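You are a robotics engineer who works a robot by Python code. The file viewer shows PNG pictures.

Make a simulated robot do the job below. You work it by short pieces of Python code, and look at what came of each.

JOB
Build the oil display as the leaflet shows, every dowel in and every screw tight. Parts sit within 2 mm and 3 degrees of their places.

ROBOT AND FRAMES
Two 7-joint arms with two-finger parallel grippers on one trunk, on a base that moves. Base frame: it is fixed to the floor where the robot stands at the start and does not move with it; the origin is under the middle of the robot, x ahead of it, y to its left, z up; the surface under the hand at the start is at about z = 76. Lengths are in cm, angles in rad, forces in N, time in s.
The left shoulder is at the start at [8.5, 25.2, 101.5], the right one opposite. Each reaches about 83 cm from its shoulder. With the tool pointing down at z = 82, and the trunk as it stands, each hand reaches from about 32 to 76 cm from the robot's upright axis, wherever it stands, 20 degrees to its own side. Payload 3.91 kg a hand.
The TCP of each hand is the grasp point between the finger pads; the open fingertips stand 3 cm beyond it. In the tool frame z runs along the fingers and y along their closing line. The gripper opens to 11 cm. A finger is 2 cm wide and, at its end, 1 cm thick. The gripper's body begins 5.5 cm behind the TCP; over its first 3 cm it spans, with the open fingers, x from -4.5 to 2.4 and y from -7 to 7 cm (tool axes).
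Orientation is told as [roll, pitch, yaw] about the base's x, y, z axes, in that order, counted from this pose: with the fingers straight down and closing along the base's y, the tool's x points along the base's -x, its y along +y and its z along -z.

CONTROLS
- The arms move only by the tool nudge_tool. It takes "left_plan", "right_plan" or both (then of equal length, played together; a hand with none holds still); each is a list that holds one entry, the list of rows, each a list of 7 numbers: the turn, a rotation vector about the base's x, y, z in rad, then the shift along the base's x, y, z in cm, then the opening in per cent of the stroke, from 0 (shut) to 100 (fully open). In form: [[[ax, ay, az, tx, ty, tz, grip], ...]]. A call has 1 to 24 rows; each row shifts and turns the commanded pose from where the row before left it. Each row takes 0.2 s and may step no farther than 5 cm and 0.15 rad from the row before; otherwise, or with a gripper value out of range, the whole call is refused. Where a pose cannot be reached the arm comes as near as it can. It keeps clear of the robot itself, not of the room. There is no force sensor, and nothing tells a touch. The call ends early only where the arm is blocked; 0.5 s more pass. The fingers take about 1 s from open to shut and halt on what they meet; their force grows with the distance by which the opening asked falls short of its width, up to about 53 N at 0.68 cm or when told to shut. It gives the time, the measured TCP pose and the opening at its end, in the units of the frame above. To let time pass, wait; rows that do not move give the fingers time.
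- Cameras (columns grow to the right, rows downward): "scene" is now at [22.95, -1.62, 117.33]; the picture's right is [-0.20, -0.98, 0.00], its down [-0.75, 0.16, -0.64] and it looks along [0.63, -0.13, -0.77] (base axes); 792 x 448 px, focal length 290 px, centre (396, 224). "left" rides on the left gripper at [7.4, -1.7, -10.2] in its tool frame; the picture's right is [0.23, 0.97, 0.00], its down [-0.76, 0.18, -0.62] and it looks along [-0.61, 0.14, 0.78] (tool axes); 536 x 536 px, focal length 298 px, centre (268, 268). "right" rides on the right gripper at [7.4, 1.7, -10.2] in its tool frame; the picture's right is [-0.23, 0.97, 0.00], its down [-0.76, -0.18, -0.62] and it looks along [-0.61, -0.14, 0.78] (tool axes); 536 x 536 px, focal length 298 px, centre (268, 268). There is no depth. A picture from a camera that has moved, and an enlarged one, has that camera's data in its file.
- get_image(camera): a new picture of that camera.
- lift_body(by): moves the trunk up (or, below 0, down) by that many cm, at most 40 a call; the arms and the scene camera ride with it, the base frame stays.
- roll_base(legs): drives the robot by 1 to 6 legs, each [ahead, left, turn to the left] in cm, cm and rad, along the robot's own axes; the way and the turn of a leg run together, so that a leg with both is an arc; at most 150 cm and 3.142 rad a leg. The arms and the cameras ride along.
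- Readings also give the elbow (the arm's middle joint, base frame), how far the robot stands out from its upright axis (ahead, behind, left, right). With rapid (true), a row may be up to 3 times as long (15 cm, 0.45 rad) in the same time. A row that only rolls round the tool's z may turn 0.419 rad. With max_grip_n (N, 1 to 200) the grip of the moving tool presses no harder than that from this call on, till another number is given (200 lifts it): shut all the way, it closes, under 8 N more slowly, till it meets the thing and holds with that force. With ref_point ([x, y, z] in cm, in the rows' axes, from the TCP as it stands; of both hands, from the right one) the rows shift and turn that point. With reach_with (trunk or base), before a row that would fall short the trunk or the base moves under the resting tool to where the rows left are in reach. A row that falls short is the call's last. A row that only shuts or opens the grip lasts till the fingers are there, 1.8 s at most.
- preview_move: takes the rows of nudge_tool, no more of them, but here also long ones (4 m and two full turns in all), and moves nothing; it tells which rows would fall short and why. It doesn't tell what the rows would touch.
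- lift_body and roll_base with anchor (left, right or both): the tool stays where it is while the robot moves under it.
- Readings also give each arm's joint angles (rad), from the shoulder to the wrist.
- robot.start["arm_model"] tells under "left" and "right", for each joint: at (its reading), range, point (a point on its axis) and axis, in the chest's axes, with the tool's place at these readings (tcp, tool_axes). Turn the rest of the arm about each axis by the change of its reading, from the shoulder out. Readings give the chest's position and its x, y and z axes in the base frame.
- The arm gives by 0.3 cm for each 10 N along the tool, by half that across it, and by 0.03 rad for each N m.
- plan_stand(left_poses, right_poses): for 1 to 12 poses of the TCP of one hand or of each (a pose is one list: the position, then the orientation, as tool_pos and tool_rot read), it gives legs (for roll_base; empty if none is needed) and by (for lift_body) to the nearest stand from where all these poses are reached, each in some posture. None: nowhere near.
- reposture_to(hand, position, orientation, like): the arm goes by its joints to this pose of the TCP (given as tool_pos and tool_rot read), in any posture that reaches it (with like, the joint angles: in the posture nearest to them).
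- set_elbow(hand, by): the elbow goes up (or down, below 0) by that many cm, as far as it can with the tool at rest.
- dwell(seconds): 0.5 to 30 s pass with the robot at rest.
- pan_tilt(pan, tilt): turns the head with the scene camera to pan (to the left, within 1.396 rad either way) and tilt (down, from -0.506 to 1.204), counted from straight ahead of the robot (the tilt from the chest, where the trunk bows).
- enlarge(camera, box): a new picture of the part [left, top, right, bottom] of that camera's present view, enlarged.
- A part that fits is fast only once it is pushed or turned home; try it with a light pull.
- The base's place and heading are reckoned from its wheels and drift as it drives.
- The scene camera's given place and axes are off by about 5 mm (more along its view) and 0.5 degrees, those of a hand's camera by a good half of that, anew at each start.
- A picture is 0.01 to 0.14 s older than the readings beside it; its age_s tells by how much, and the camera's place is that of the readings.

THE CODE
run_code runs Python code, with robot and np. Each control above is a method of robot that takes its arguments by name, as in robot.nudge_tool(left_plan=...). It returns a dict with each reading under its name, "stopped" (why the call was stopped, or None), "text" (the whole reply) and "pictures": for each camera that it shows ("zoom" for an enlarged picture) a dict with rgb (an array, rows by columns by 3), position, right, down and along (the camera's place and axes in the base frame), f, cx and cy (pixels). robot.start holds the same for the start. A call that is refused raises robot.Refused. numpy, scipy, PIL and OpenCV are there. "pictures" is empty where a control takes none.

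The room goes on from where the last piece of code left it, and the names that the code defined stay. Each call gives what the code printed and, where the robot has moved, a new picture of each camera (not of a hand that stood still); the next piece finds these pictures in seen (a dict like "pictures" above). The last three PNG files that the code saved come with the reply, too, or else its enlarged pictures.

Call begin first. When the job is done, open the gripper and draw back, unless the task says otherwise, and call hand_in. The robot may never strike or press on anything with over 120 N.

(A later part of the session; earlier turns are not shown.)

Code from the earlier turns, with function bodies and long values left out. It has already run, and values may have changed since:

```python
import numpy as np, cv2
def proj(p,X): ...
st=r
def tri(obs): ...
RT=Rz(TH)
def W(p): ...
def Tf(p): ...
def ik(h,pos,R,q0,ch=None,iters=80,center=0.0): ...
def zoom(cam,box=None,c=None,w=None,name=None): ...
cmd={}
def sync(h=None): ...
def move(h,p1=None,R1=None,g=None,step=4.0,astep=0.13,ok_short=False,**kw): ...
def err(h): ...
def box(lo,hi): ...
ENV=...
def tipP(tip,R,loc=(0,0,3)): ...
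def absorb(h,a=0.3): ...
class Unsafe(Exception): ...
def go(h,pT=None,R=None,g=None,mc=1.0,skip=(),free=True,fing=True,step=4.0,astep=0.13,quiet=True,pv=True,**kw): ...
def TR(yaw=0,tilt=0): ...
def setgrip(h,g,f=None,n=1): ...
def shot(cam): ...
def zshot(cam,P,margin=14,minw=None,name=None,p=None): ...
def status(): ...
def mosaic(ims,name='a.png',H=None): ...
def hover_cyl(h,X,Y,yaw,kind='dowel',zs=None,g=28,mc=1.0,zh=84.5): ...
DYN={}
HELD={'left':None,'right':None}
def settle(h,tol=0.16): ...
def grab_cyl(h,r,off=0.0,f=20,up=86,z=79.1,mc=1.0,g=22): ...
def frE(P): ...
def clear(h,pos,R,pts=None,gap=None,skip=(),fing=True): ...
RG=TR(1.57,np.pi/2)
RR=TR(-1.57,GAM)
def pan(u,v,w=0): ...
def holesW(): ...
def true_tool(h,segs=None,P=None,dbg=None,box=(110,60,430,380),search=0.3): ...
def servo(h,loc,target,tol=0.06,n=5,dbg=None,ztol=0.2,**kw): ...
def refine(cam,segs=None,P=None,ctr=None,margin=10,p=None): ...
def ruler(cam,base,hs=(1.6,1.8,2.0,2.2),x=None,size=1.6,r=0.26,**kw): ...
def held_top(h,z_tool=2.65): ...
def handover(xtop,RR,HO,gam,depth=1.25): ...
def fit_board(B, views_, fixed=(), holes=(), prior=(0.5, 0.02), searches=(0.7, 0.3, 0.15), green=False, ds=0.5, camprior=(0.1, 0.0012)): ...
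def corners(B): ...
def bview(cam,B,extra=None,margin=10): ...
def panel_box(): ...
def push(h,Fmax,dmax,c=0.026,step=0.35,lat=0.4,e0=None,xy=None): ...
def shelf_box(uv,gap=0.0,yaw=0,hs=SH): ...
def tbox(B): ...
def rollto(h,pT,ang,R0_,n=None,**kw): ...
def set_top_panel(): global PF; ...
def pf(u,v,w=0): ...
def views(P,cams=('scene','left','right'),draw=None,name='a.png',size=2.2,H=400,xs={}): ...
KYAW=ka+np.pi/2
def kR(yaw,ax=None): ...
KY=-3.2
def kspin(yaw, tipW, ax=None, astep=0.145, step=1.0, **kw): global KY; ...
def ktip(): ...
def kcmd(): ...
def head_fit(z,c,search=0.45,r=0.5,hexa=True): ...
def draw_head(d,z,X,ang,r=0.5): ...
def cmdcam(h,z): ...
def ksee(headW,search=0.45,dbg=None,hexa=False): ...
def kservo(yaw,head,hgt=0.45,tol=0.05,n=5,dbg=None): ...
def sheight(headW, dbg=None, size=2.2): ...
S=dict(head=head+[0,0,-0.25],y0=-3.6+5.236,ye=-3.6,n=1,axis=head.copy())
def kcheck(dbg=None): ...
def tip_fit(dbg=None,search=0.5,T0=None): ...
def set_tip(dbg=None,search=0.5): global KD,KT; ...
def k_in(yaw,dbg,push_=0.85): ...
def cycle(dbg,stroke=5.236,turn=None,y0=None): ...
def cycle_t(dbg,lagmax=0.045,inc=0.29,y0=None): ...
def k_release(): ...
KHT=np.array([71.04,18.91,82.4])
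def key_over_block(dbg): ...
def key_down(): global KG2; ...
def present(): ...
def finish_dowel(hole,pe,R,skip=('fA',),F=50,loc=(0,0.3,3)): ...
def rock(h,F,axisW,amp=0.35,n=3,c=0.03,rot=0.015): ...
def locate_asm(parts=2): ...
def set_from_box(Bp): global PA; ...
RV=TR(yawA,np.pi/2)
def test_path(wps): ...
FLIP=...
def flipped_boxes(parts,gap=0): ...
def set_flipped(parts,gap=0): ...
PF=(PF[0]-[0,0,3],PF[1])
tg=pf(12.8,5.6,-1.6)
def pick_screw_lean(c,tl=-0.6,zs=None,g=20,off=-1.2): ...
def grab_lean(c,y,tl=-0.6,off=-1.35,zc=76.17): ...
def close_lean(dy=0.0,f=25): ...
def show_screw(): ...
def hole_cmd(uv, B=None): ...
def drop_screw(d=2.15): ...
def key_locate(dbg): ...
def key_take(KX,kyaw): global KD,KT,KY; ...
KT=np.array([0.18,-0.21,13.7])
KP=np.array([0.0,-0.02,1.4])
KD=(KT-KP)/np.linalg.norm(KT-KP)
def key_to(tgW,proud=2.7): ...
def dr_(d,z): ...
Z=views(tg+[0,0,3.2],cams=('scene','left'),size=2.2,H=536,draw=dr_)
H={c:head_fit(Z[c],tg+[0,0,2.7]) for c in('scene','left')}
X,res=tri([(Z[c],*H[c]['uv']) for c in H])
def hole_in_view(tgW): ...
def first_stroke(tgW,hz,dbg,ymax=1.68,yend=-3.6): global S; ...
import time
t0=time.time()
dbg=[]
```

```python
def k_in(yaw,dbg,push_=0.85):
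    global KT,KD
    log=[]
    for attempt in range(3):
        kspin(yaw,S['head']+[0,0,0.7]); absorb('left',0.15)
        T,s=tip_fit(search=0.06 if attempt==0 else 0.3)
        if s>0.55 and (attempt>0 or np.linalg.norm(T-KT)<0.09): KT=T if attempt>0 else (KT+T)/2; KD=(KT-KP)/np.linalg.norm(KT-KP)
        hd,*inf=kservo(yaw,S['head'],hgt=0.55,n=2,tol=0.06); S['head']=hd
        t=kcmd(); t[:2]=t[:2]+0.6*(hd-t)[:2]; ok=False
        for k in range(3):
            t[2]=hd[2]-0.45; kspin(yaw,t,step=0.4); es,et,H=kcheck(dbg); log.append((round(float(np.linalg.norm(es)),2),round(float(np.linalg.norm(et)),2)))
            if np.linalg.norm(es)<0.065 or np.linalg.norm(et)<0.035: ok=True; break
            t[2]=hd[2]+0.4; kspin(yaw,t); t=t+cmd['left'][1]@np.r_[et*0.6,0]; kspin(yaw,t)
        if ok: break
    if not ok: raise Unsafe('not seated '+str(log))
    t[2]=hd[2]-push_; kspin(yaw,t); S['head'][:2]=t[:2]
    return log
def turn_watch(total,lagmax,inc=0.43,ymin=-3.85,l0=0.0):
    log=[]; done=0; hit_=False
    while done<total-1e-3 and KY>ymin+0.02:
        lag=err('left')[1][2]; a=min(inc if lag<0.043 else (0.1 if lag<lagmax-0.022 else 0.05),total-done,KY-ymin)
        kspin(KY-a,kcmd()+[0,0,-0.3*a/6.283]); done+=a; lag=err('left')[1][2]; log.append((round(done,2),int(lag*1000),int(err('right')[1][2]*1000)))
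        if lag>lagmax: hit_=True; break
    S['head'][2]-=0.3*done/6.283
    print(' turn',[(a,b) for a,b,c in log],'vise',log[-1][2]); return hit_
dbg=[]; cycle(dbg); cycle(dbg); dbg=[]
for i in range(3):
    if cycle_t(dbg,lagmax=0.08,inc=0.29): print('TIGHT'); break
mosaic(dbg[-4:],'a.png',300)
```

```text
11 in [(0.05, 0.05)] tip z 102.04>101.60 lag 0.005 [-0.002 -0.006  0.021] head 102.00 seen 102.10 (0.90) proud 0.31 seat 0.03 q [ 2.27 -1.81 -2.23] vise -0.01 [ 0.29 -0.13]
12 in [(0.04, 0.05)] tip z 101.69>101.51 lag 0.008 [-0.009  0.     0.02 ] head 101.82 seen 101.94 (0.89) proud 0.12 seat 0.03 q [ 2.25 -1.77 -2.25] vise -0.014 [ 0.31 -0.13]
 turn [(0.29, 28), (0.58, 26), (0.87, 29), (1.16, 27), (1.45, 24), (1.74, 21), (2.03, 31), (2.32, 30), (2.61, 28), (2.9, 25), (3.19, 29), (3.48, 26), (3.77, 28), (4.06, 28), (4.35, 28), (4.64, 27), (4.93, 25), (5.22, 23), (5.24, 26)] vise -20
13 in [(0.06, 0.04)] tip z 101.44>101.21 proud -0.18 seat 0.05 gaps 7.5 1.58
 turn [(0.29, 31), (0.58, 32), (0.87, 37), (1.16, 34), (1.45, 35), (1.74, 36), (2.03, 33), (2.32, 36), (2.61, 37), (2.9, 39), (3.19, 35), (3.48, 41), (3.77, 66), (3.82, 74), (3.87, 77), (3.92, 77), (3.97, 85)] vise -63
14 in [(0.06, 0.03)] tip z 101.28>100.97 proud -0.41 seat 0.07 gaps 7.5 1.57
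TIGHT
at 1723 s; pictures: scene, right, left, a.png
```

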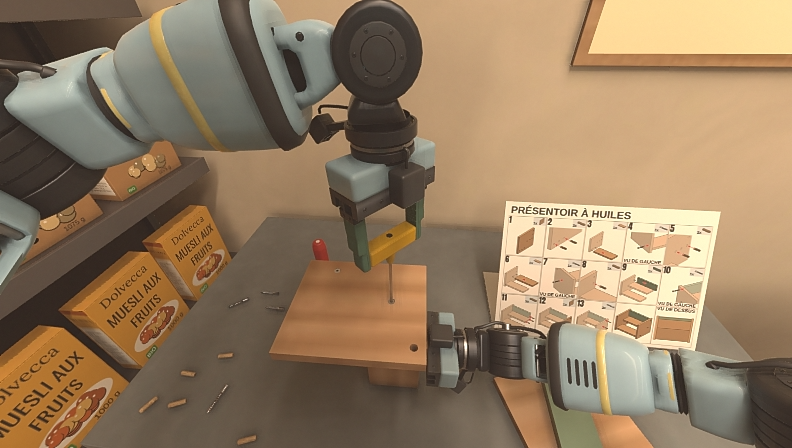

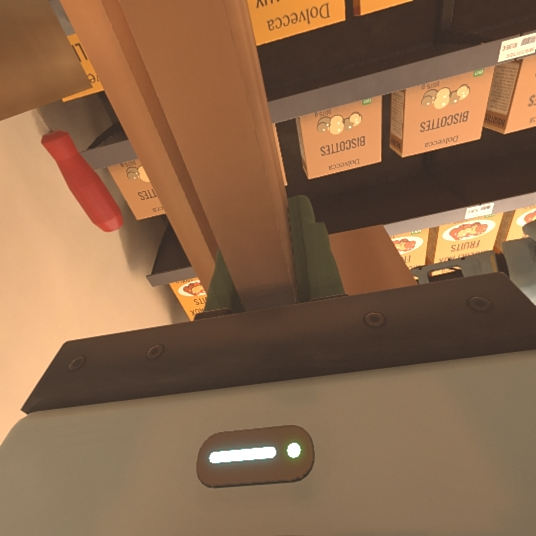

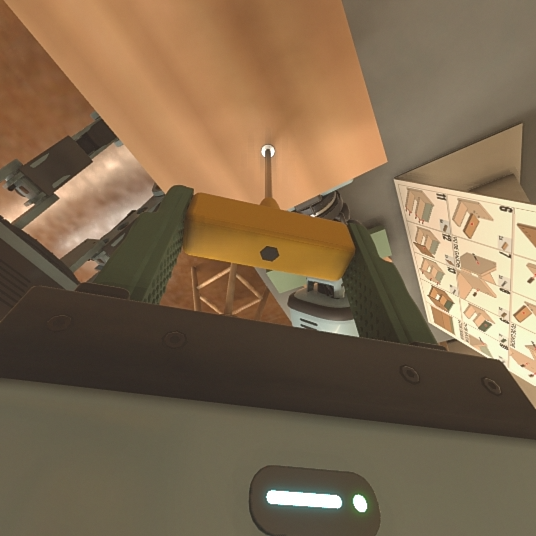

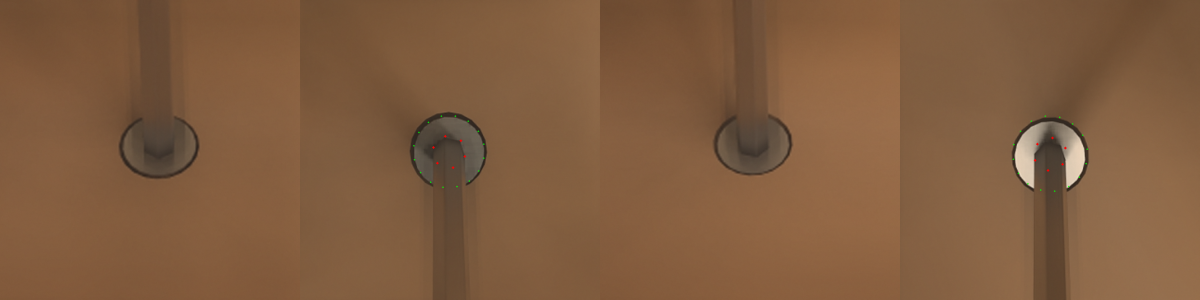

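```python
print(st['chest position'],st['chest axes'],st['robot x, y, heading'])
k_release(); kspin(KYAW,kcmd()); DYN.pop('screw'); set_top_panel(); set_flipped(2)
def key_over_block(dbg):
    R=kR(KYAW); z0=Tf(cmd['left'][0])[2]
    go('left',(KHT[0]-1,KHT[1]-0.5,z0),R); go('left',Tf(tipP(W(KHT+[0,0,3]),R,KT)),R,skip=('key',),quiet=False)
    hole=W(KHT)
    for i in range(4):
        pl=shot('left'); q=cmdcam('left',pl); z=cmdcam('left',zoom('left',c=proj(q,hole),w=56))
        H=head_fit(z,hole,search=0.7,r=0.56,hexa=False); hole=H['X']; e=hole-kcmd(); print(Tf(hole).round(2),Tf(e).round(2),round(H['r'],2),round(H['s'],2))
        d=z['rgb'].copy(); draw_head(d,z,H['X'],0,H['r']); dbg.append(d)
        if H['s']<0.55: raise Unsafe('hole not seen')
        if i>0 and np.linalg.norm(e[:2])<0.13: return hole
        t=kcmd()+e*(1 if i==0 else 0.6); t[2]=hole[2]+1.0; move('left',tipP(t,R,KT),R)
    return hole
dbg=[]; hole=key_over_block(dbg); mosaic(dbg[-2:],'a.png',400); status()
```

```text
[11.17, -1.38, 118.8] [[0.8922, -0.2485, -0.377], [0.2683, 0.9633, 0.0001], [0.3632, -0.1012, 0.9262]] [8.11, -0.12, -0.273]
released (array([ 0.02, -0.09,  0.34]), array([-0.001,  0.002,  0.005])) (array([0.17, 0.06, 0.2 ]), array([ 0.008, -0.007, -0.009]))
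(array([ 0.04, -0.05,  0.07]), array([-0.001,  0.003, -0.011]))
((6.0, 'A', 'finger', np.float64(0.86)), np.float64(0.0), np.float64(0.48), array([ 2.28,  0.3 , -2.09,  1.07,  2.01, -1.37,  2.19]))
[70.94 18.86 82.4 ] [-0.09 -0.01 -2.97] 0.56 1.0
[70.98 18.85 82.4 ] [ 0.05  0.   -1.  ] 0.56 0.88
left [70.99 18.72 97.24] rpy [ 0.01 -0.02  1.53] gap 7.5 q [2.234, 0.307, -2.079, 1.077, 1.974, -1.335, 2.196] elb [ 46.  34. 123.] [(4.1, 'key', 'finger'), (5.5, 'A', 'body')]
right [53.12  8.   89.85] rpy [-2.45 -1.57 -2.13] gap 1.58 q [1.642, 0.424, -1.89, 1.48, 0.361, 0.695, 0.768] elb [ 43. -35. 105.] [(-0.2, 'table', 'held'), (-0.1, 's1', 'held')]
at 1737 s; pictures: scene, right, left, a.png
```

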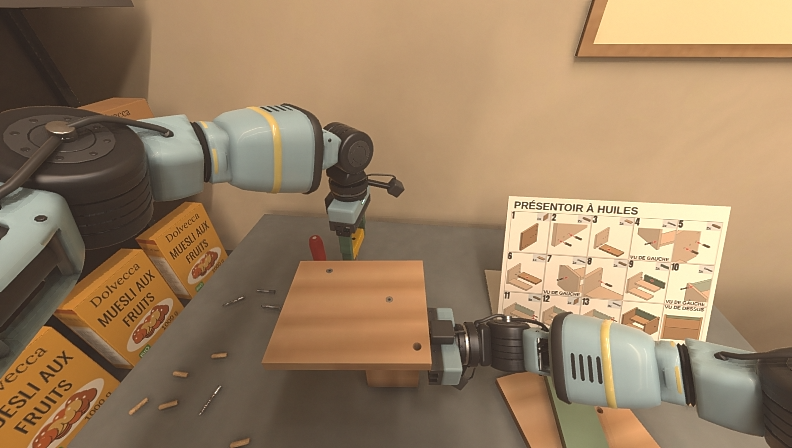

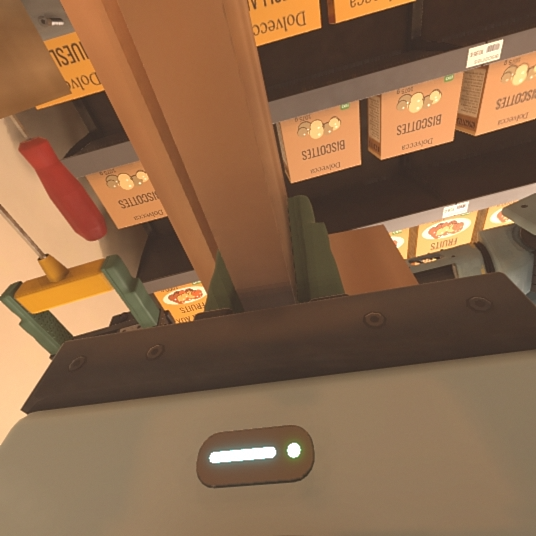

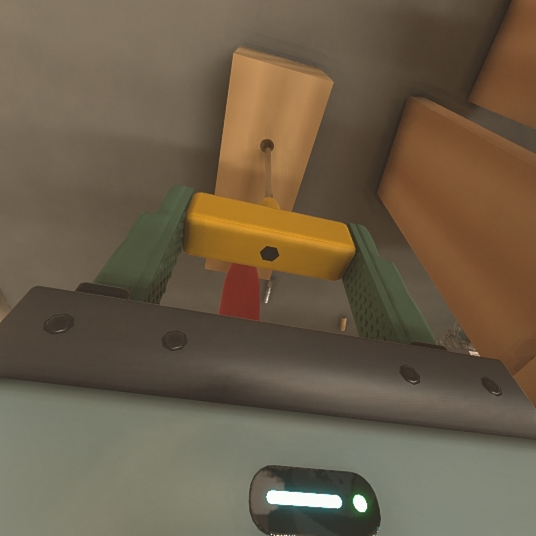

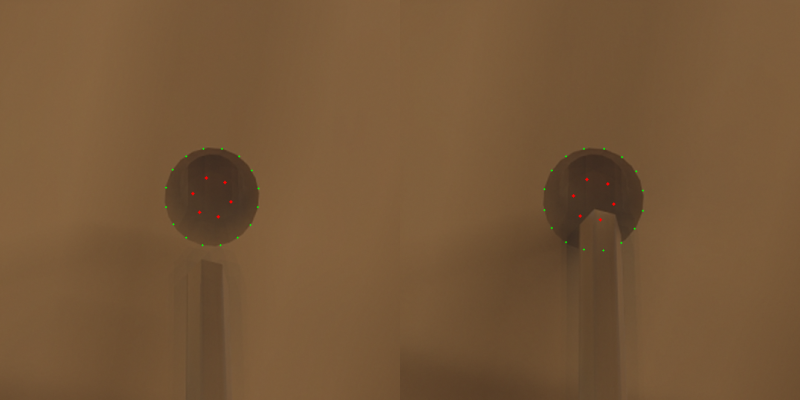

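```python
key_down()
go('left',(70,21,108),TR(1.54,0),g=30,quiet=False); go('left',(60,38,106),TR(1.57,0.7),quiet=False); go('left',(51,35,95),TR(1.57,1.6),quiet=False)
z=zshot('left',[pf(8,4,-1.6),pf(17.6,7,2)],margin=6,name='a.png'); status()
```

```text
95.2 (array([ 0.06, -0.04,  0.09]), array([-0.001,  0.   , -0.005]))
93 (array([0.01, 0.05, 0.11]), array([-0.   , -0.004, -0.005]))
91 (array([-0.02, -0.04,  0.05]), array([-0.001, -0.006, -0.007]))
90.3 (array([-0.07, -0.04,  0.1 ]), array([-0.001, -0.002, -0.006]))
((4.2, 'A', 'finger', np.float64(0.25)), np.float64(0.0), np.float64(0.51), array([ 2.4 ,  0.38, -2.03,  1.11,  2.04, -1.49,  2.16]))
((5.8, 'A', 'finger', np.float64(0.43)), np.float64(0.0), np.float64(0.48), array([ 2.28,  1.14, -1.88,  1.44,  2.38, -1.37,  1.78]))
((4.5, 'rack', 'elbow', np.float64(0.67)), np.float64(1.77), np.float64(0.0), array([ 0.86,  1.19, -0.74,  1.5 ,  2.86, -1.39,  1.28]))
left [51.04 35.13 94.91] rpy [-3.01  1.54 -1.44] gap 3.3 q [0.833, 1.171, -0.696, 1.494, 2.862, -1.398, 1.288] elb [ 22.  57. 104.] [(5.7, 'rack', 'elbow'), (9.1, 's1', 'finger')]
right [53.1   7.98 89.85] rpy [-2.47 -1.56 -2.11] gap 1.58 q [1.649, 0.428, -1.887, 1.487, 0.358, 0.693, 0.771] elb [ 43. -35. 105.] [(-0.2, 'table', 'held'), (-0.1, 's1', 'held')]
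at 1749 s; pictures: scene, right, left, a.png
```

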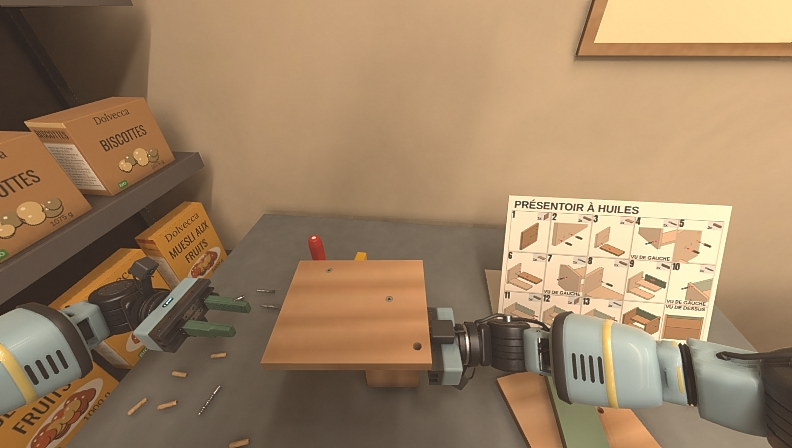

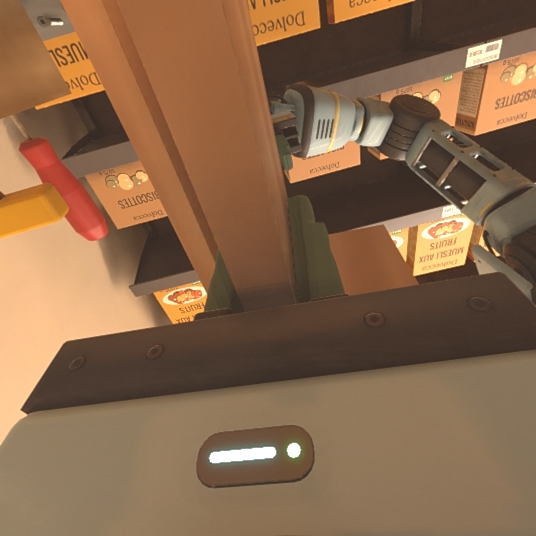

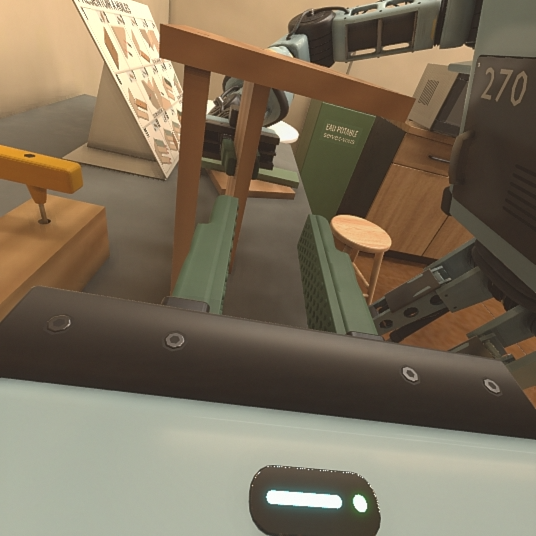

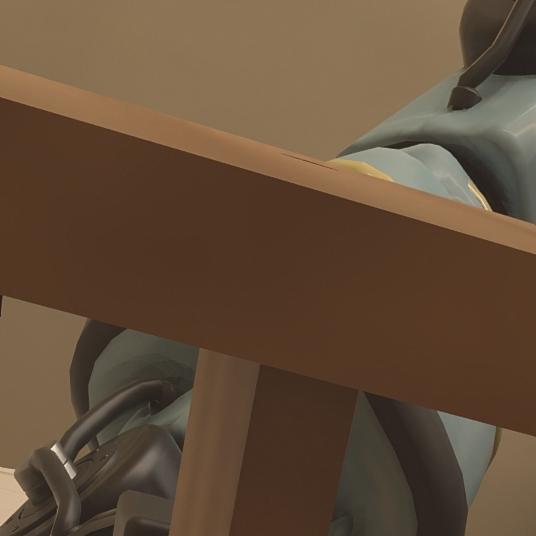

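```python
go('left',(51,33,90.5),TR(1.57,1.6),quiet=False)
z=zshot('left',[pf(8,4,-.6),pf(17.6,7,1.5)],margin=3,name='a.png')
```

```text
((6.4, 'rack', 'elbow', np.float64(0.5)), np.float64(0.0), np.float64(0.05), array([ 0.81,  1.09, -0.73,  1.45,  2.81, -1.38,  1.23]))
at 1750 s; pictures: scene, left, a.png
```

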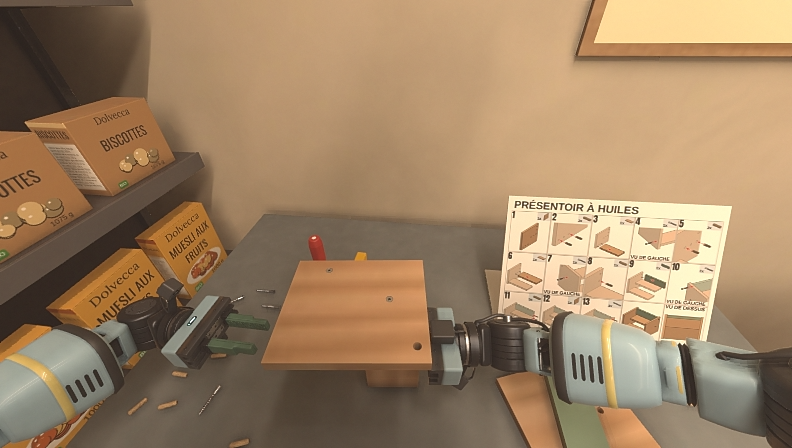

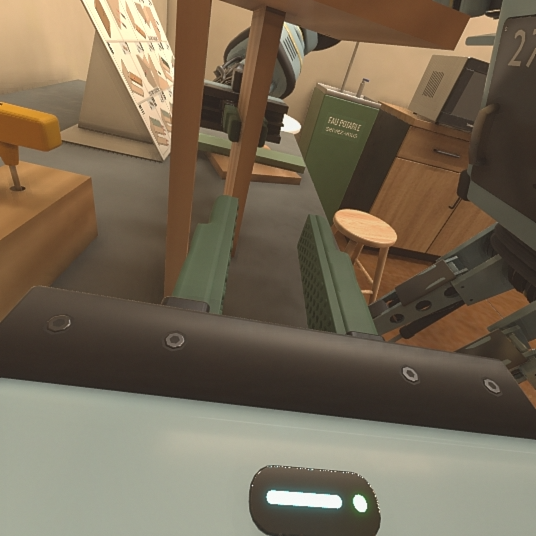

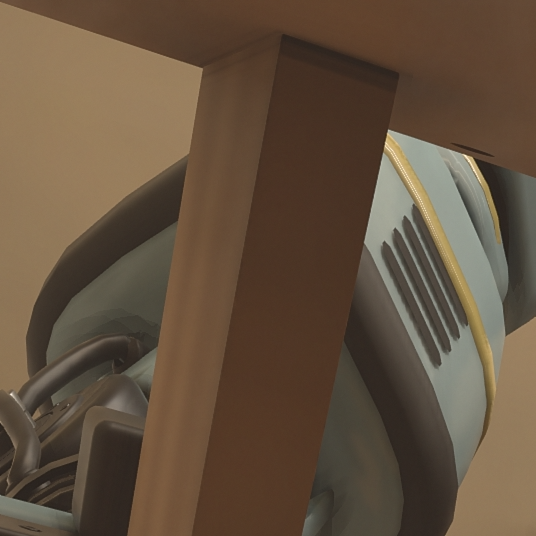

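```python
go('left',(52,39,98),TR(1.57,1.0),quiet=False); go('left',(50,41,99),TR(1.57,0.3),quiet=False)
for k in ('A','s1','s2'): DYN.pop(k,None)
sync('right')
rollto('right',(53,8,93),np.pi,RV,skip=('htable',),mc=0.5)
for p_,a in FLIP[-2::-1]: rollto('right',p_,a,RV)
PT=(53,3); rollto('right',(*PT,89.3),0,RV,mc=0.5,skip=('htable',))
for z in (88.2,87.7,87.4,87.1):
    move('right',W((*PT,z)),step=0.4); e=err('right'); print(z,e)
    if e[0][2]>0.15: break
status()
```

```text
((3.8, 'rack', 'elbow', np.float64(1.0)), np.float64(0.0), np.float64(0.51), array([ 1.02,  1.32, -0.63,  1.64,  2.35, -1.38,  1.68]))
((3.5, 'rack', 'elbow', np.float64(0.4)), np.float64(0.0), np.float64(0.39), array([ 1.23,  1.33, -0.67,  1.93,  1.73, -1.62,  2.12]))
((4.5, 'table', 'cam', np.float64(0.5)), np.float64(0.0), np.float64(0.69), array([ 1.7 ,  0.46, -1.88,  1.57,  0.37,  0.63,  0.8 ]))
((5.3, 'table', 'held', np.float64(0.33)), np.float64(0.0), np.float64(0.7), array([ 1.85,  0.5 , -1.86,  1.67,  0.4 ,  0.58,  0.91]))
((4.0, 'key', 'held', np.float64(0.75)), np.float64(0.0), np.float64(0.78), array([ 1.81,  0.6 , -1.75,  1.73,  0.2 ,  0.59,  0.56]))
((5.3, 'key', 'held', np.float64(0.25)), np.float64(0.0), np.float64(0.69), array([ 1.73,  0.67, -1.65,  1.82,  0.05,  0.54,  0.11]))
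((9.8, 'key', 'held', np.float64(0.17)), np.float64(0.0), np.float64(0.65), array([ 1.58,  0.68, -1.48,  1.86, -0.24,  0.52, -0.41]))
((10.2, 'table', 'held', np.float64(1.0)), np.float64(0.0), np.float64(0.66), array([ 1.42,  0.65, -1.3 ,  1.85, -0.5 ,  0.57, -0.92]))
((9.3, 'key', 'held', np.float64(1.0)), np.float64(0.0), np.float64(0.66), array([ 1.34,  0.63, -1.19,  1.85, -0.65,  0.62, -1.41]))
((4.3, 'rail', 'fore', np.float64(1.0)), np.float64(0.0), np.float64(0.93), array([ 1.13,  0.52, -1.13,  1.54, -0.64,  0.83, -1.69]))
88.2 (array([-0.11, -0.05, -0.12]), array([0.007, 0.006, 0.012]))
87.7 (array([0.01, 0.05, 0.05]), array([0.006, 0.005, 0.013]))
87.4 (array([-0.08,  0.03,  0.16]), array([0.004, 0.002, 0.011]))
left [49.99 41.1  99.08] rpy [0.   0.3  1.57] gap 3.3 q [1.22, 1.328, -0.646, 1.93, 1.73, -1.632, 2.119] elb [ 22.  59. 111.] [(3.8, 'rack', 'elbow'), (20.5, 'red', 'finger')]
right [52.92  3.03 87.56] rpy [-2.88  1.57  1.97] gap 1.58 q [1.117, 0.499, -1.138, 1.475, -0.616, 0.867, -1.747] elb [ 34. -37.  93.] [(-0.1, 'table', 'held'), (2.6, 'rail', 'fore')]
at 1772 s; pictures: scene, right, left
```

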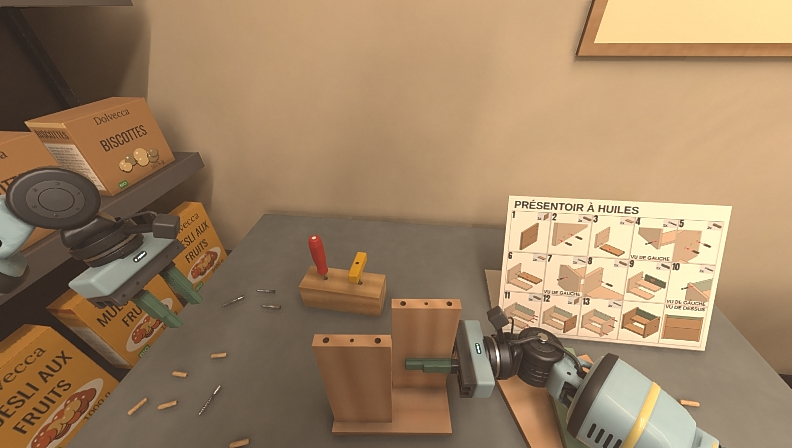

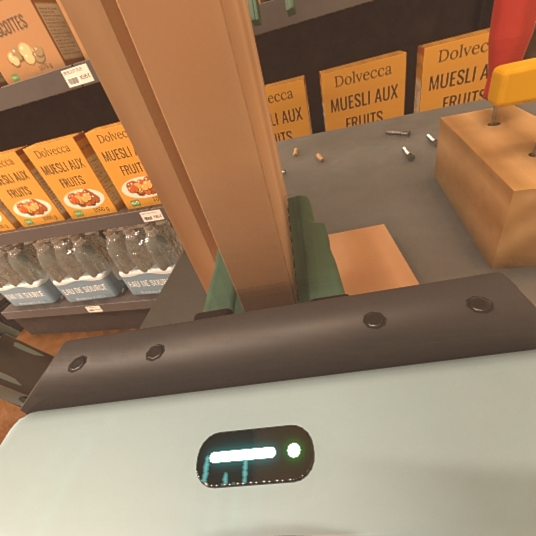

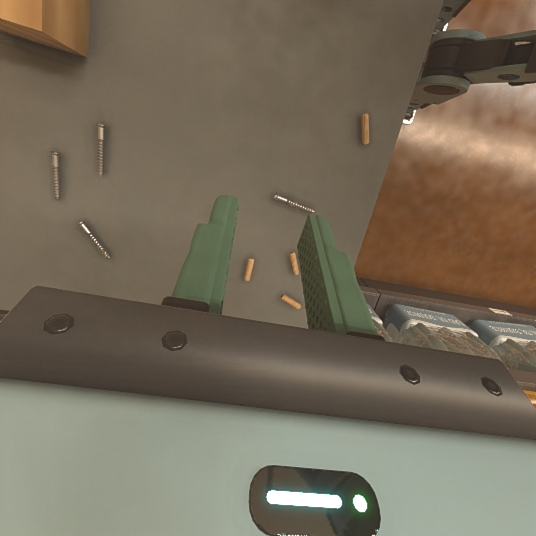

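```python
set_top_panel(); set_from_box((pf(8,6.3,-0.8),PF[1],None))
setgrip('right',45); HELD['right']=None; sync('right')
move('right',cmd['right'][0]+RV@[0,0,-10]+[0,0,1.5],step=2)
def set_upright(parts):
    DYN['A']=tbox(panel_box()); DYN['s1']=tbox(shelf_box((3.2,0))); DYN['s2']=tbox(shelf_box((12.8,5.6)))
    if parts>=3: DYN['s3']=tbox(rail_box())
RH=np.array([12,3.3,.8])
def rail_box(gap=0.0): return shelf_box((16.4,11.1),gap,np.pi/2,RH)
set_upright(2)
go('right',(56,-16,98),TR(-1.5,1.0),quiet=False); go('right',(56,-15,99),RR,g=20)
def locate_up(parts=2,cams=('scene','right')):
    V=[]
    for c in cams: V.append((c,zshot(c,corners(panel_box()).tolist()+[pan(-1.6,0,24),pan(17.6,6,24)],margin=8) if c=='scene' else shot(c)))
    # all boards move together: fit the panel, with the boards only as blockers
    Bp=panel_box()
    for it in range(2):
        FXs=[shelf_box((3.2,0)),shelf_box((12.8,5.6))]+([rail_box()] if parts>=3 else [])
        Bn,ims,inf=fit_board(Bp,V,fixed=[(b[0],b[1],b[2]) for b in FXs] if it else [],prior=([.6,.6,.02],[.002,.002,.03]),camprior=(0.02,0.0004),searches=(0.9,0.4,0.15) if it==0 else (0.3,0.15))
        set_from_box(Bn); Bp=panel_box()
    set_upright(parts); return ims
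ims=locate_up(); mosaic(ims,'a.png',448)
hole=holesW()[6]; lb=np.array([-1.45,0,4.5])
for yaw in (-1.57,-1.44,-1.3,-1.15,-1.0):
    R=TR(yaw,0.55); p=tipP(hole+[0,0,-1.1],R,lb); q,e,m,pts=ik('right',p,R,st['right_joint angles']); print(yaw,round(m,2),clear('right',p,R,pts,gap=2,skip=('A',))[:3])
```

```text
panel -1.4329 [45.47 15.35 77.72]
((4.6, 's2', 'finger', np.float64(0.2)), np.float64(0.0), np.float64(0.74), array([ 1.55,  1.01, -1.22,  1.78, -0.92,  1.05, -1.16]))
panel -1.4319 [45.37 15.37 77.72]
panel -1.4319 [45.38 15.36 77.72]
-1.57 0.9 [(0.2, 's2', 'body'), (7.0, 'B', 'body'), (7.6, 'table', 'body')]
-1.44 0.87 [(0.6, 's2', 'finger'), (6.7, 'B', 'body'), (7.6, 'table', 'body')]
-1.3 0.84 [(0.7, 's2', 'finger'), (6.5, 'B', 'body'), (7.6, 'table', 'body')]
-1.15 0.8 [(0.7, 's2', 'finger'), (6.3, 'B', 'body'), (7.6, 'table', 'body')]
-1.0 0.75 [(0.6, 's2', 'finger'), (6.2, 'B', 'body'), (7.6, 'table', 'body')]
at 1777 s; pictures: scene, right, a.png
```

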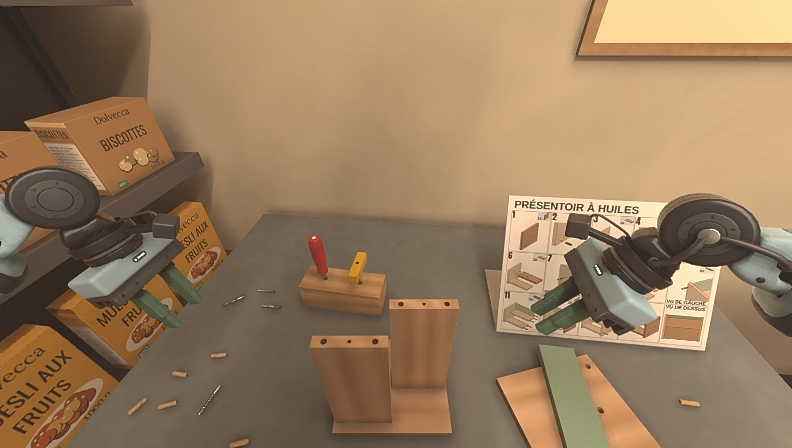

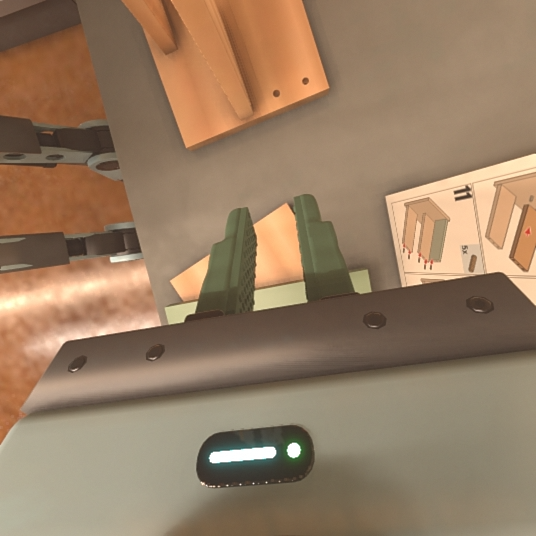

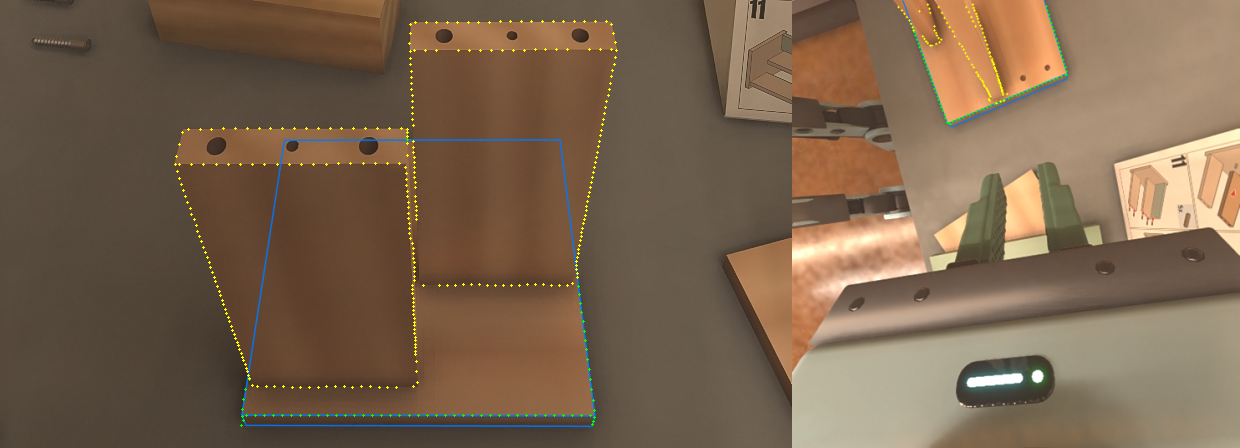

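```python
r,d=hover_cyl('left',53.5,46,1.57,zs=95)
grab_cyl('left',r,off=1.0,z=79.15)
mosaic([d,held_top('left')],'a.png',400)
HO=np.array([59.,13,107])
def present():
    go('left',(56,38,104),TR(1.57,0.5)); go('left',(59,28,107),TR(1.57,0.9)); go('left',Tf(tipP(W(HO),RG,(2.6,0,2.65))),RG,quiet=False)
present(); status()
```

```text
{'c': array([53.41, 45.42, 76.4 ]), 'ang': np.float64(1.84), 'L': np.float64(3.18), 'w': np.float64(0.81), 'yaw': np.float64(1.84)}
gap 0.65 0.65
((6.7, 's2', 'finger', np.float64(1.0)), np.float64(0.0), np.float64(0.7), array([ 1.01,  0.58, -0.38,  1.67,  2.16, -1.2 ,  2.02]))
left [ 59.05  15.76 104.42] rpy [-1.38  1.57  0.19] gap 0.65 q [1.012, 0.59, -0.387, 1.669, 2.166, -1.194, 2.014] elb [32. 45. 94.] [(6.8, 's2', 'finger'), (7.7, 'red', 'body')]
right [ 55.99 -15.2   99.24] rpy [ 0.    0.55 -1.57] gap 2.18 q [1.822, 0.923, -1.374, 1.892, -1.323, 1.211, -0.663] elb [ 36. -48. 113.] [(11.4, 's2', 'finger'), (12.9, 'gusset', 'body')]
at 1788 s; pictures: scene, left, a.png
```

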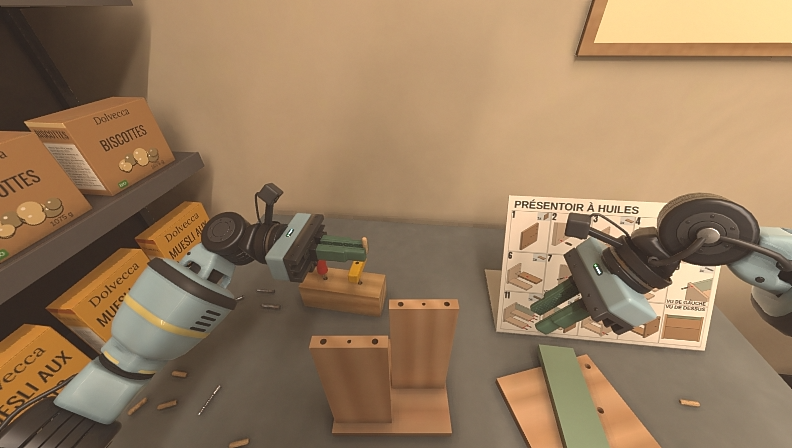

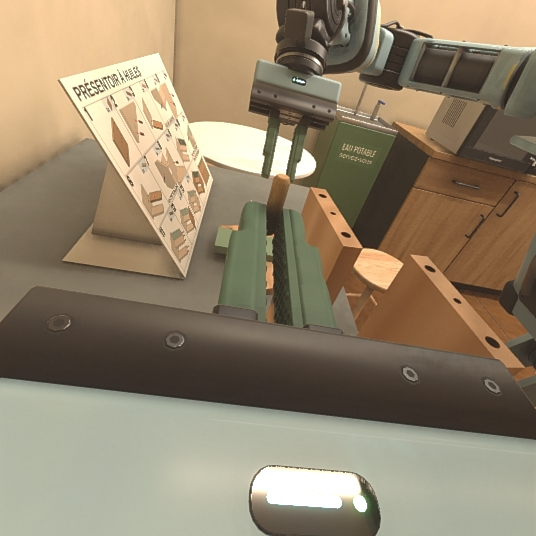

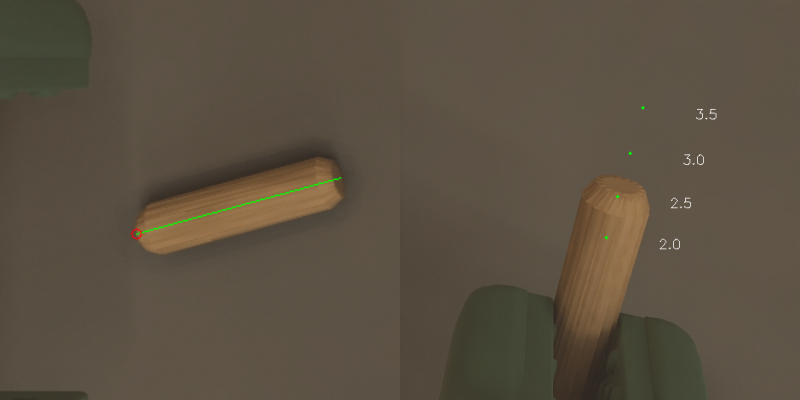

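```python
RR2=TR(-1.57,0.68)
go('right',(58,-10,112),RR2,quiet=False)
lbot,ims=handover(2.62,RR2,HO,0.68,depth=1.15); print(lbot)
go('left',(58,30,106),TR(1.57,0.9)); go('left',(56,38,100),TR(1.57,0.2))
R3=TR(-1.35,0.68); hole=holesW()[6]
go('right',(60,-8,108),RR2,quiet=False); go('right',Tf(tipP(hole+W([1.5,-4,8]),R3,lbot)),R3,quiet=False)
go('right',Tf(tipP(hole+W([0,-2,1.2]),R3,lbot)),R3,quiet=False,mc=0.8,skip=('fA',))
dbg=[]; t=true_tool('right',P=holesW()[6:],dbg=dbg,box=(60,0,480,420)); print(Tf(hole+W([0,-2,1.2])-(t[0]+t[1]@lbot)),t[2:]); mosaic(ims+dbg,'a.png',448); status()
```

```text
((8.9, 's2', 'finger', np.float64(0.6)), np.float64(0.0), np.float64(0.7), array([ 2.  ,  0.77, -1.25,  1.75, -1.14,  1.31, -0.58]))
top shift [ 0.09 -0.18  0.  ]
ltop [ 0.27 -0.02  2.15] gap 0.64
[-1.621  0.002  4.478]
((5.5, 's2', 'finger', np.float64(0.71)), np.float64(0.0), np.float64(0.77), array([ 1.97,  0.71, -1.32,  1.69, -1.19,  1.24, -0.62]))
((3.2, 's2', 'finger', np.float64(1.0)), np.float64(0.0), np.float64(0.9), array([ 1.67,  0.61, -1.42,  1.57, -1.28,  1.1 , -0.99]))
((1.3, 's2', 'finger', np.float64(1.0)), np.float64(0.0), np.float64(0.95), array([ 1.56,  0.55, -1.47,  1.53, -1.37,  1.  , -1.02]))
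[ 0.04  -0.116  0.051] (([15, 38, 43, 0], 1), 0.01653054989955419)
left [ 55.8   37.74 100.2 ] rpy [0.   0.2  1.57] gap 2.47 q [1.41, 1.047, -0.705, 1.785, 1.529, -1.843, 2.201] elb [ 30.  55. 108.] [(7.9, 'rack', 'elbow'), (14.5, 'red', 'finger')]
right [57.46 -2.94 83.23] rpy [ 0.    0.68 -1.35] gap 0.64 q [1.566, 0.548, -1.48, 1.52, -1.354, 0.99, -1.03] elb [ 41. -38. 104.] [(1.5, 's2', 'finger'), (2.6, 'A', 'finger')]
at 1803 s; pictures: scene, right, left, a.png
```

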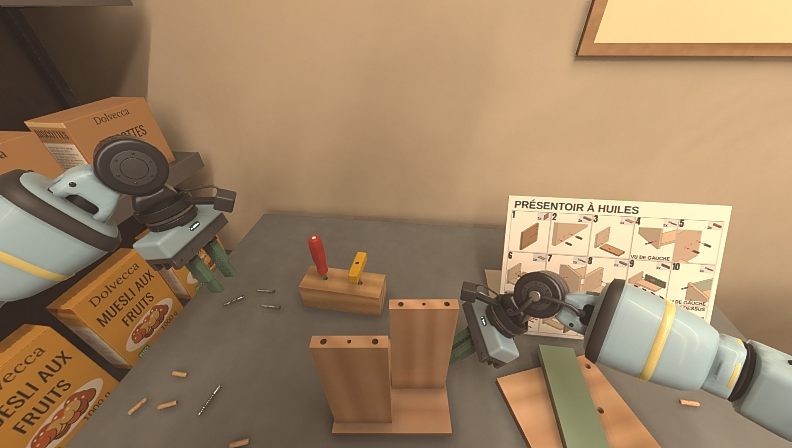

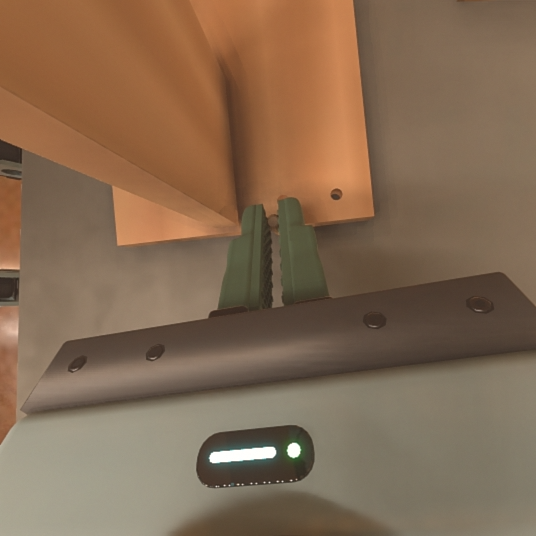

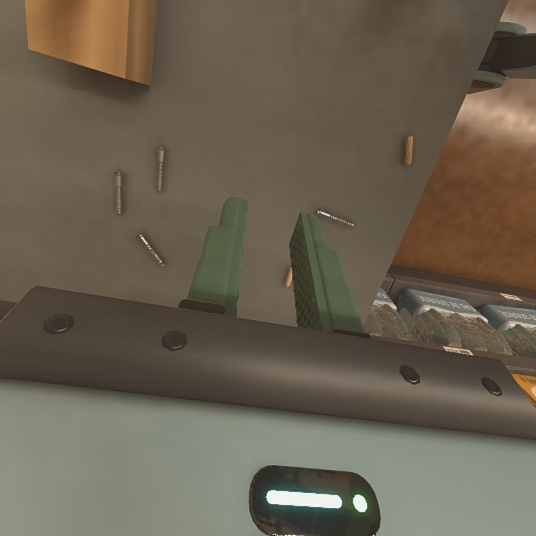

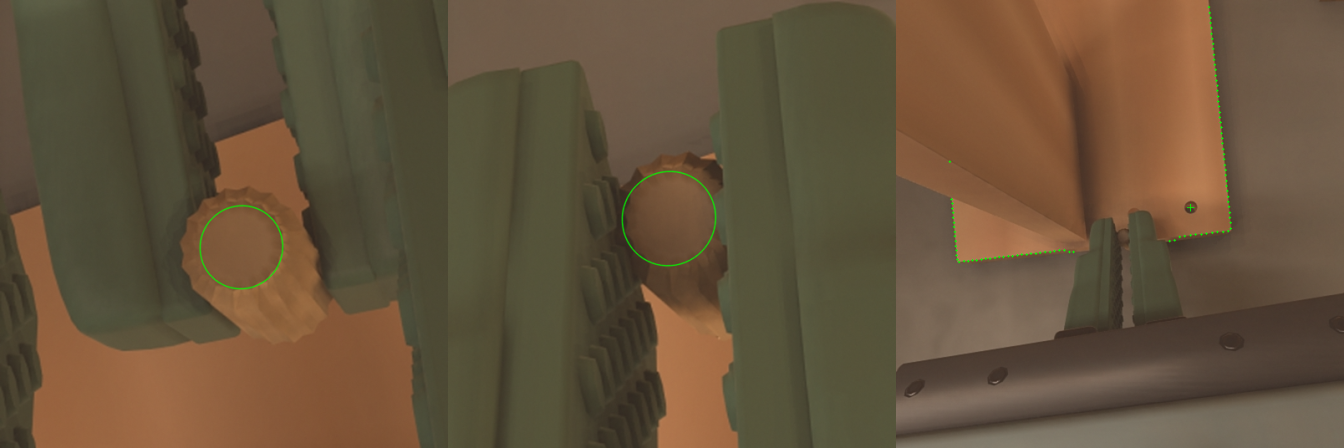

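```python
go('right',Tf(tipP(hole+[0,0,0.7],R3,lbot)),R3,quiet=False,mc=0.4,skip=('fA',),step=1)
dbg=[]
ok=servo('right',lbot,hole+[0,0,.5],dbg=dbg,box=(60,0,480,420),P=holesW()[7:]); print(ok); assert ok
pe=push('right',42,1.65)
mosaic(dbg[-1:],'a.png',448)
```

```text
((1.3, 's2', 'finger', np.float64(1.0)), np.float64(0.0), np.float64(0.9), array([ 1.57,  0.5 , -1.49,  1.5 , -1.38,  0.97, -1.  ]))
 servo [ 0.181 -0.035 -0.145] ([7, 34, 48, 0], 1) 0.006
 servo [ 0.023 -0.038 -0.179] ([7, 35, 48, 0], 1) 0.006
True
push (N,d,dx,dy) [(0, 0.02, -0.01, 0.01), (-1, 0.4, -0.03, 0.11), (0, 0.71, -0.06, 0.08), (4, 0.93, -0.09, 0.04), (12, 1.08, 0.07, 0.07), (18, 1.26, 0.03, 0.11), (24, 1.45, 0.02, 0.0), (24, 1.71, 0.08, -0.14)]
at 1809 s; pictures: scene, right, a.png
```

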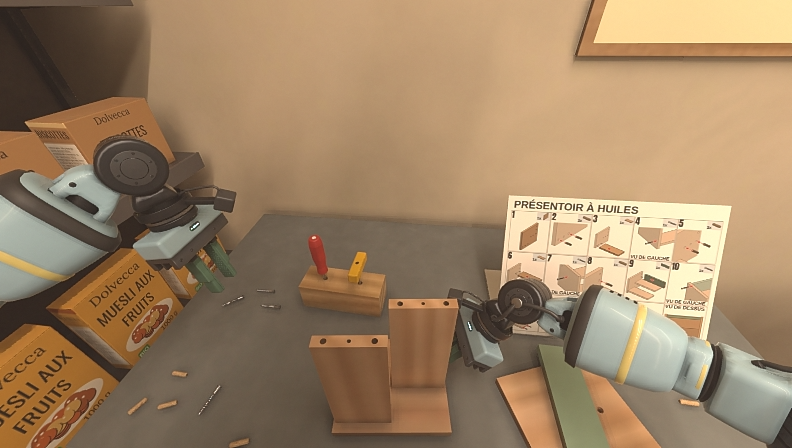

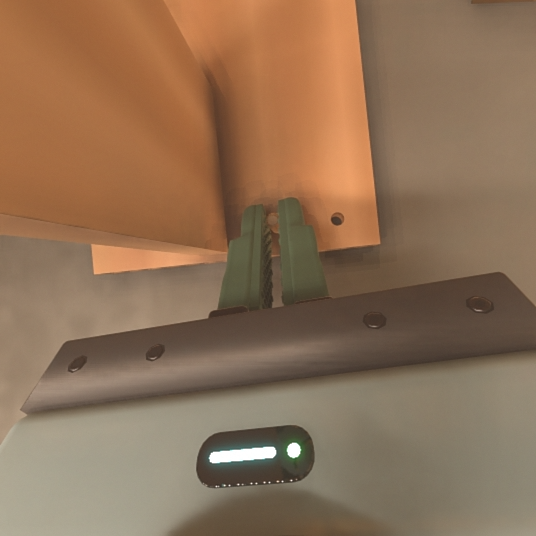

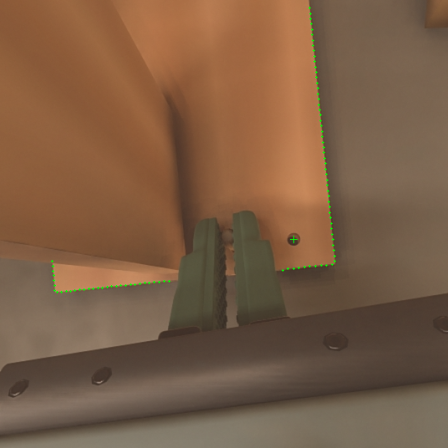

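```python
move('right',pe,step=0.5); setgrip('right',13); move('right',cmd['right'][0]+W([0.1,-1,3.0]),step=1.0); sync('right'); setgrip('right',0,f=200)
R4=TR(-1.35,0.62); loc=(-0.8,0.3,3); top=hole+[0,0,1.95]
go('right',Tf(tipP(top+[0,0,1.5],R4,loc)),R4,skip=('fA',),mc=0.5,quiet=False); go('right',Tf(tipP(top+[0,0,0.6],R4,loc)),R4,skip=('fA',),mc=0.5,step=1); settle('right'); p0=cmd['right'][0].copy()
pe=push('right',50,2,c=0.026,step=0.45); move('right',pe,step=0.5); move('right',p0+[0,0,1.5],step=1)
go('right',Tf(cmd['right'][0])+[1,-8,2],R4,skip=('fA',),mc=0.5); go('right',(60,-12,88),TR(-1.35,0.9),quiet=False)
x=refine('right',P=holesW()[7:],ctr=[pan(10,6,0),pan(18,14.8,0),pan(18,0,0)]); print(x.round(3))
mosaic([ruler('right',hole,x=x)],'a.png',448)
```

```text
((1.3, 's2', 'finger', np.float64(1.0)), np.float64(0.0), np.float64(0.89), array([ 1.61,  0.49, -1.51,  1.54, -1.43,  1.  , -0.9 ]))
push (N,d,dx,dy) [(0, 0.02, -0.01, -0.01), (3, 0.36, 0.03, -0.16), (17, 0.44, 0.06, -0.04), (31, 0.53, 0.02, -0.18), (35, 0.87, 0.05, -0.14), (49, 0.92, 0.06, -0.18)]
((3.8, 'gusset', 'body', np.float64(1.0)), np.float64(0.0), np.float64(0.86), array([ 1.51,  0.72, -1.31,  1.43, -1.03,  1.14, -1.37]))
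[-0.168  0.156  0.03   0.    -0.001  0.003]
at 1821 s; pictures: scene, right, a.png
```

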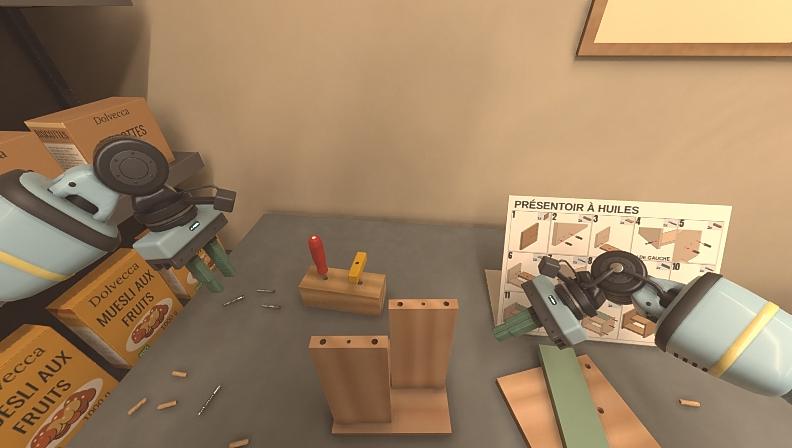

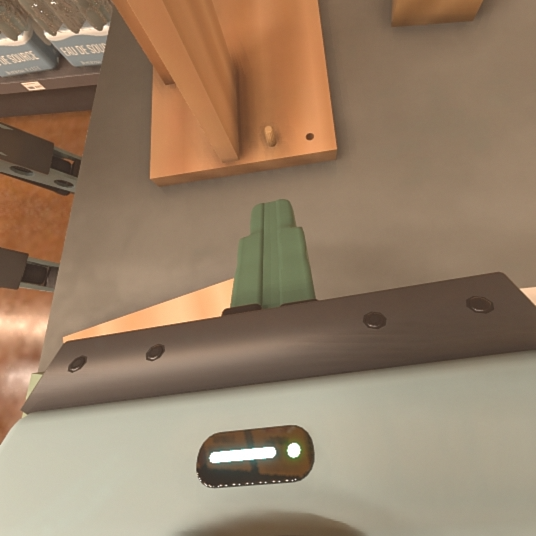

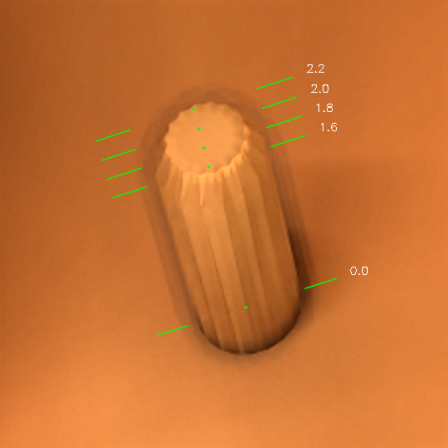

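```python
DYN['d6']=box(Tf(hole)-[.4,.4,0],Tf(hole)+[.4,.4,1.9])
print(ENV['rail'],ENV['B'])
go('right',(55,-18,98),TR(-1.8,0.3),g=80,quiet=False); go('right',(50,-23,94),TR(-np.pi,0.0),quiet=False)
B0=(W(frE(ENV['rail'][0])),RT@ENV['rail'][1],RH); print(Tf(B0[0]))
V=[bview('scene',B0),('right',shot('right'))]
Br,ims,inf=fit_board(B0,V,prior=([1,1,0.1],[0.005,0.005,0.1]),searches=(1.2,0.6,0.3,0.15),green=True)
print(Tf(Br[0]),Tf(Br[1][:,0]),inf['n'],inf['sd']); mosaic(ims,'a.png',448); status()
```

```text
(array([ 51.4, -24.3,  77.6]), array([[1., 0., 0.],
       [0., 1., 0.],
       [0., 0., 1.]]), array([12. ,  3.3,  1.6])) (array([ 51.5 , -24.35,  76.8 ]), array([[1., 0., 0.],
       [0., 1., 0.],
       [0., 0., 1.]]), array([11.5 , 12.65,  0.8 ]))
((5.3, 'gusset', 'body', np.float64(0.2)), np.float64(0.0), np.float64(0.53), array([ 1.94,  0.94, -1.49,  1.99, -1.5 ,  1.33, -0.3 ]))
((11.6, 'gusset', 'finger', np.float64(0.1)), np.float64(0.0), np.float64(0.39), array([ 1.92,  0.99, -1.59,  2.13, -1.65,  1.53,  1.14]))
[ 51.726 -23.778  77.6  ]
[ 51.346 -23.47   78.039] [1.    0.012 0.001] [(0, 0, 102), (1, 0, 90)] [0.088 0.082 0.066 0.003 0.003 0.001]
left [ 55.87  37.83 100.13] rpy [0.   0.2  1.57] gap 2.47 q [1.408, 1.047, -0.707, 1.785, 1.529, -1.841, 2.199] elb [ 30.  55. 108.] [(8.0, 'rack', 'elbow'), (14.4, 'red', 'finger')]
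right [ 50.03 -23.15  93.71] rpy [-0.    0.    3.14] gap 8.77 q [1.925, 0.991, -1.592, 2.122, -1.648, 1.518, 1.134] elb [ 34. -50. 114.] [(11.5, 'rail', 'finger'), (13.1, 'B', 'finger')]
at 1826 s; pictures: scene, right, a.png
```

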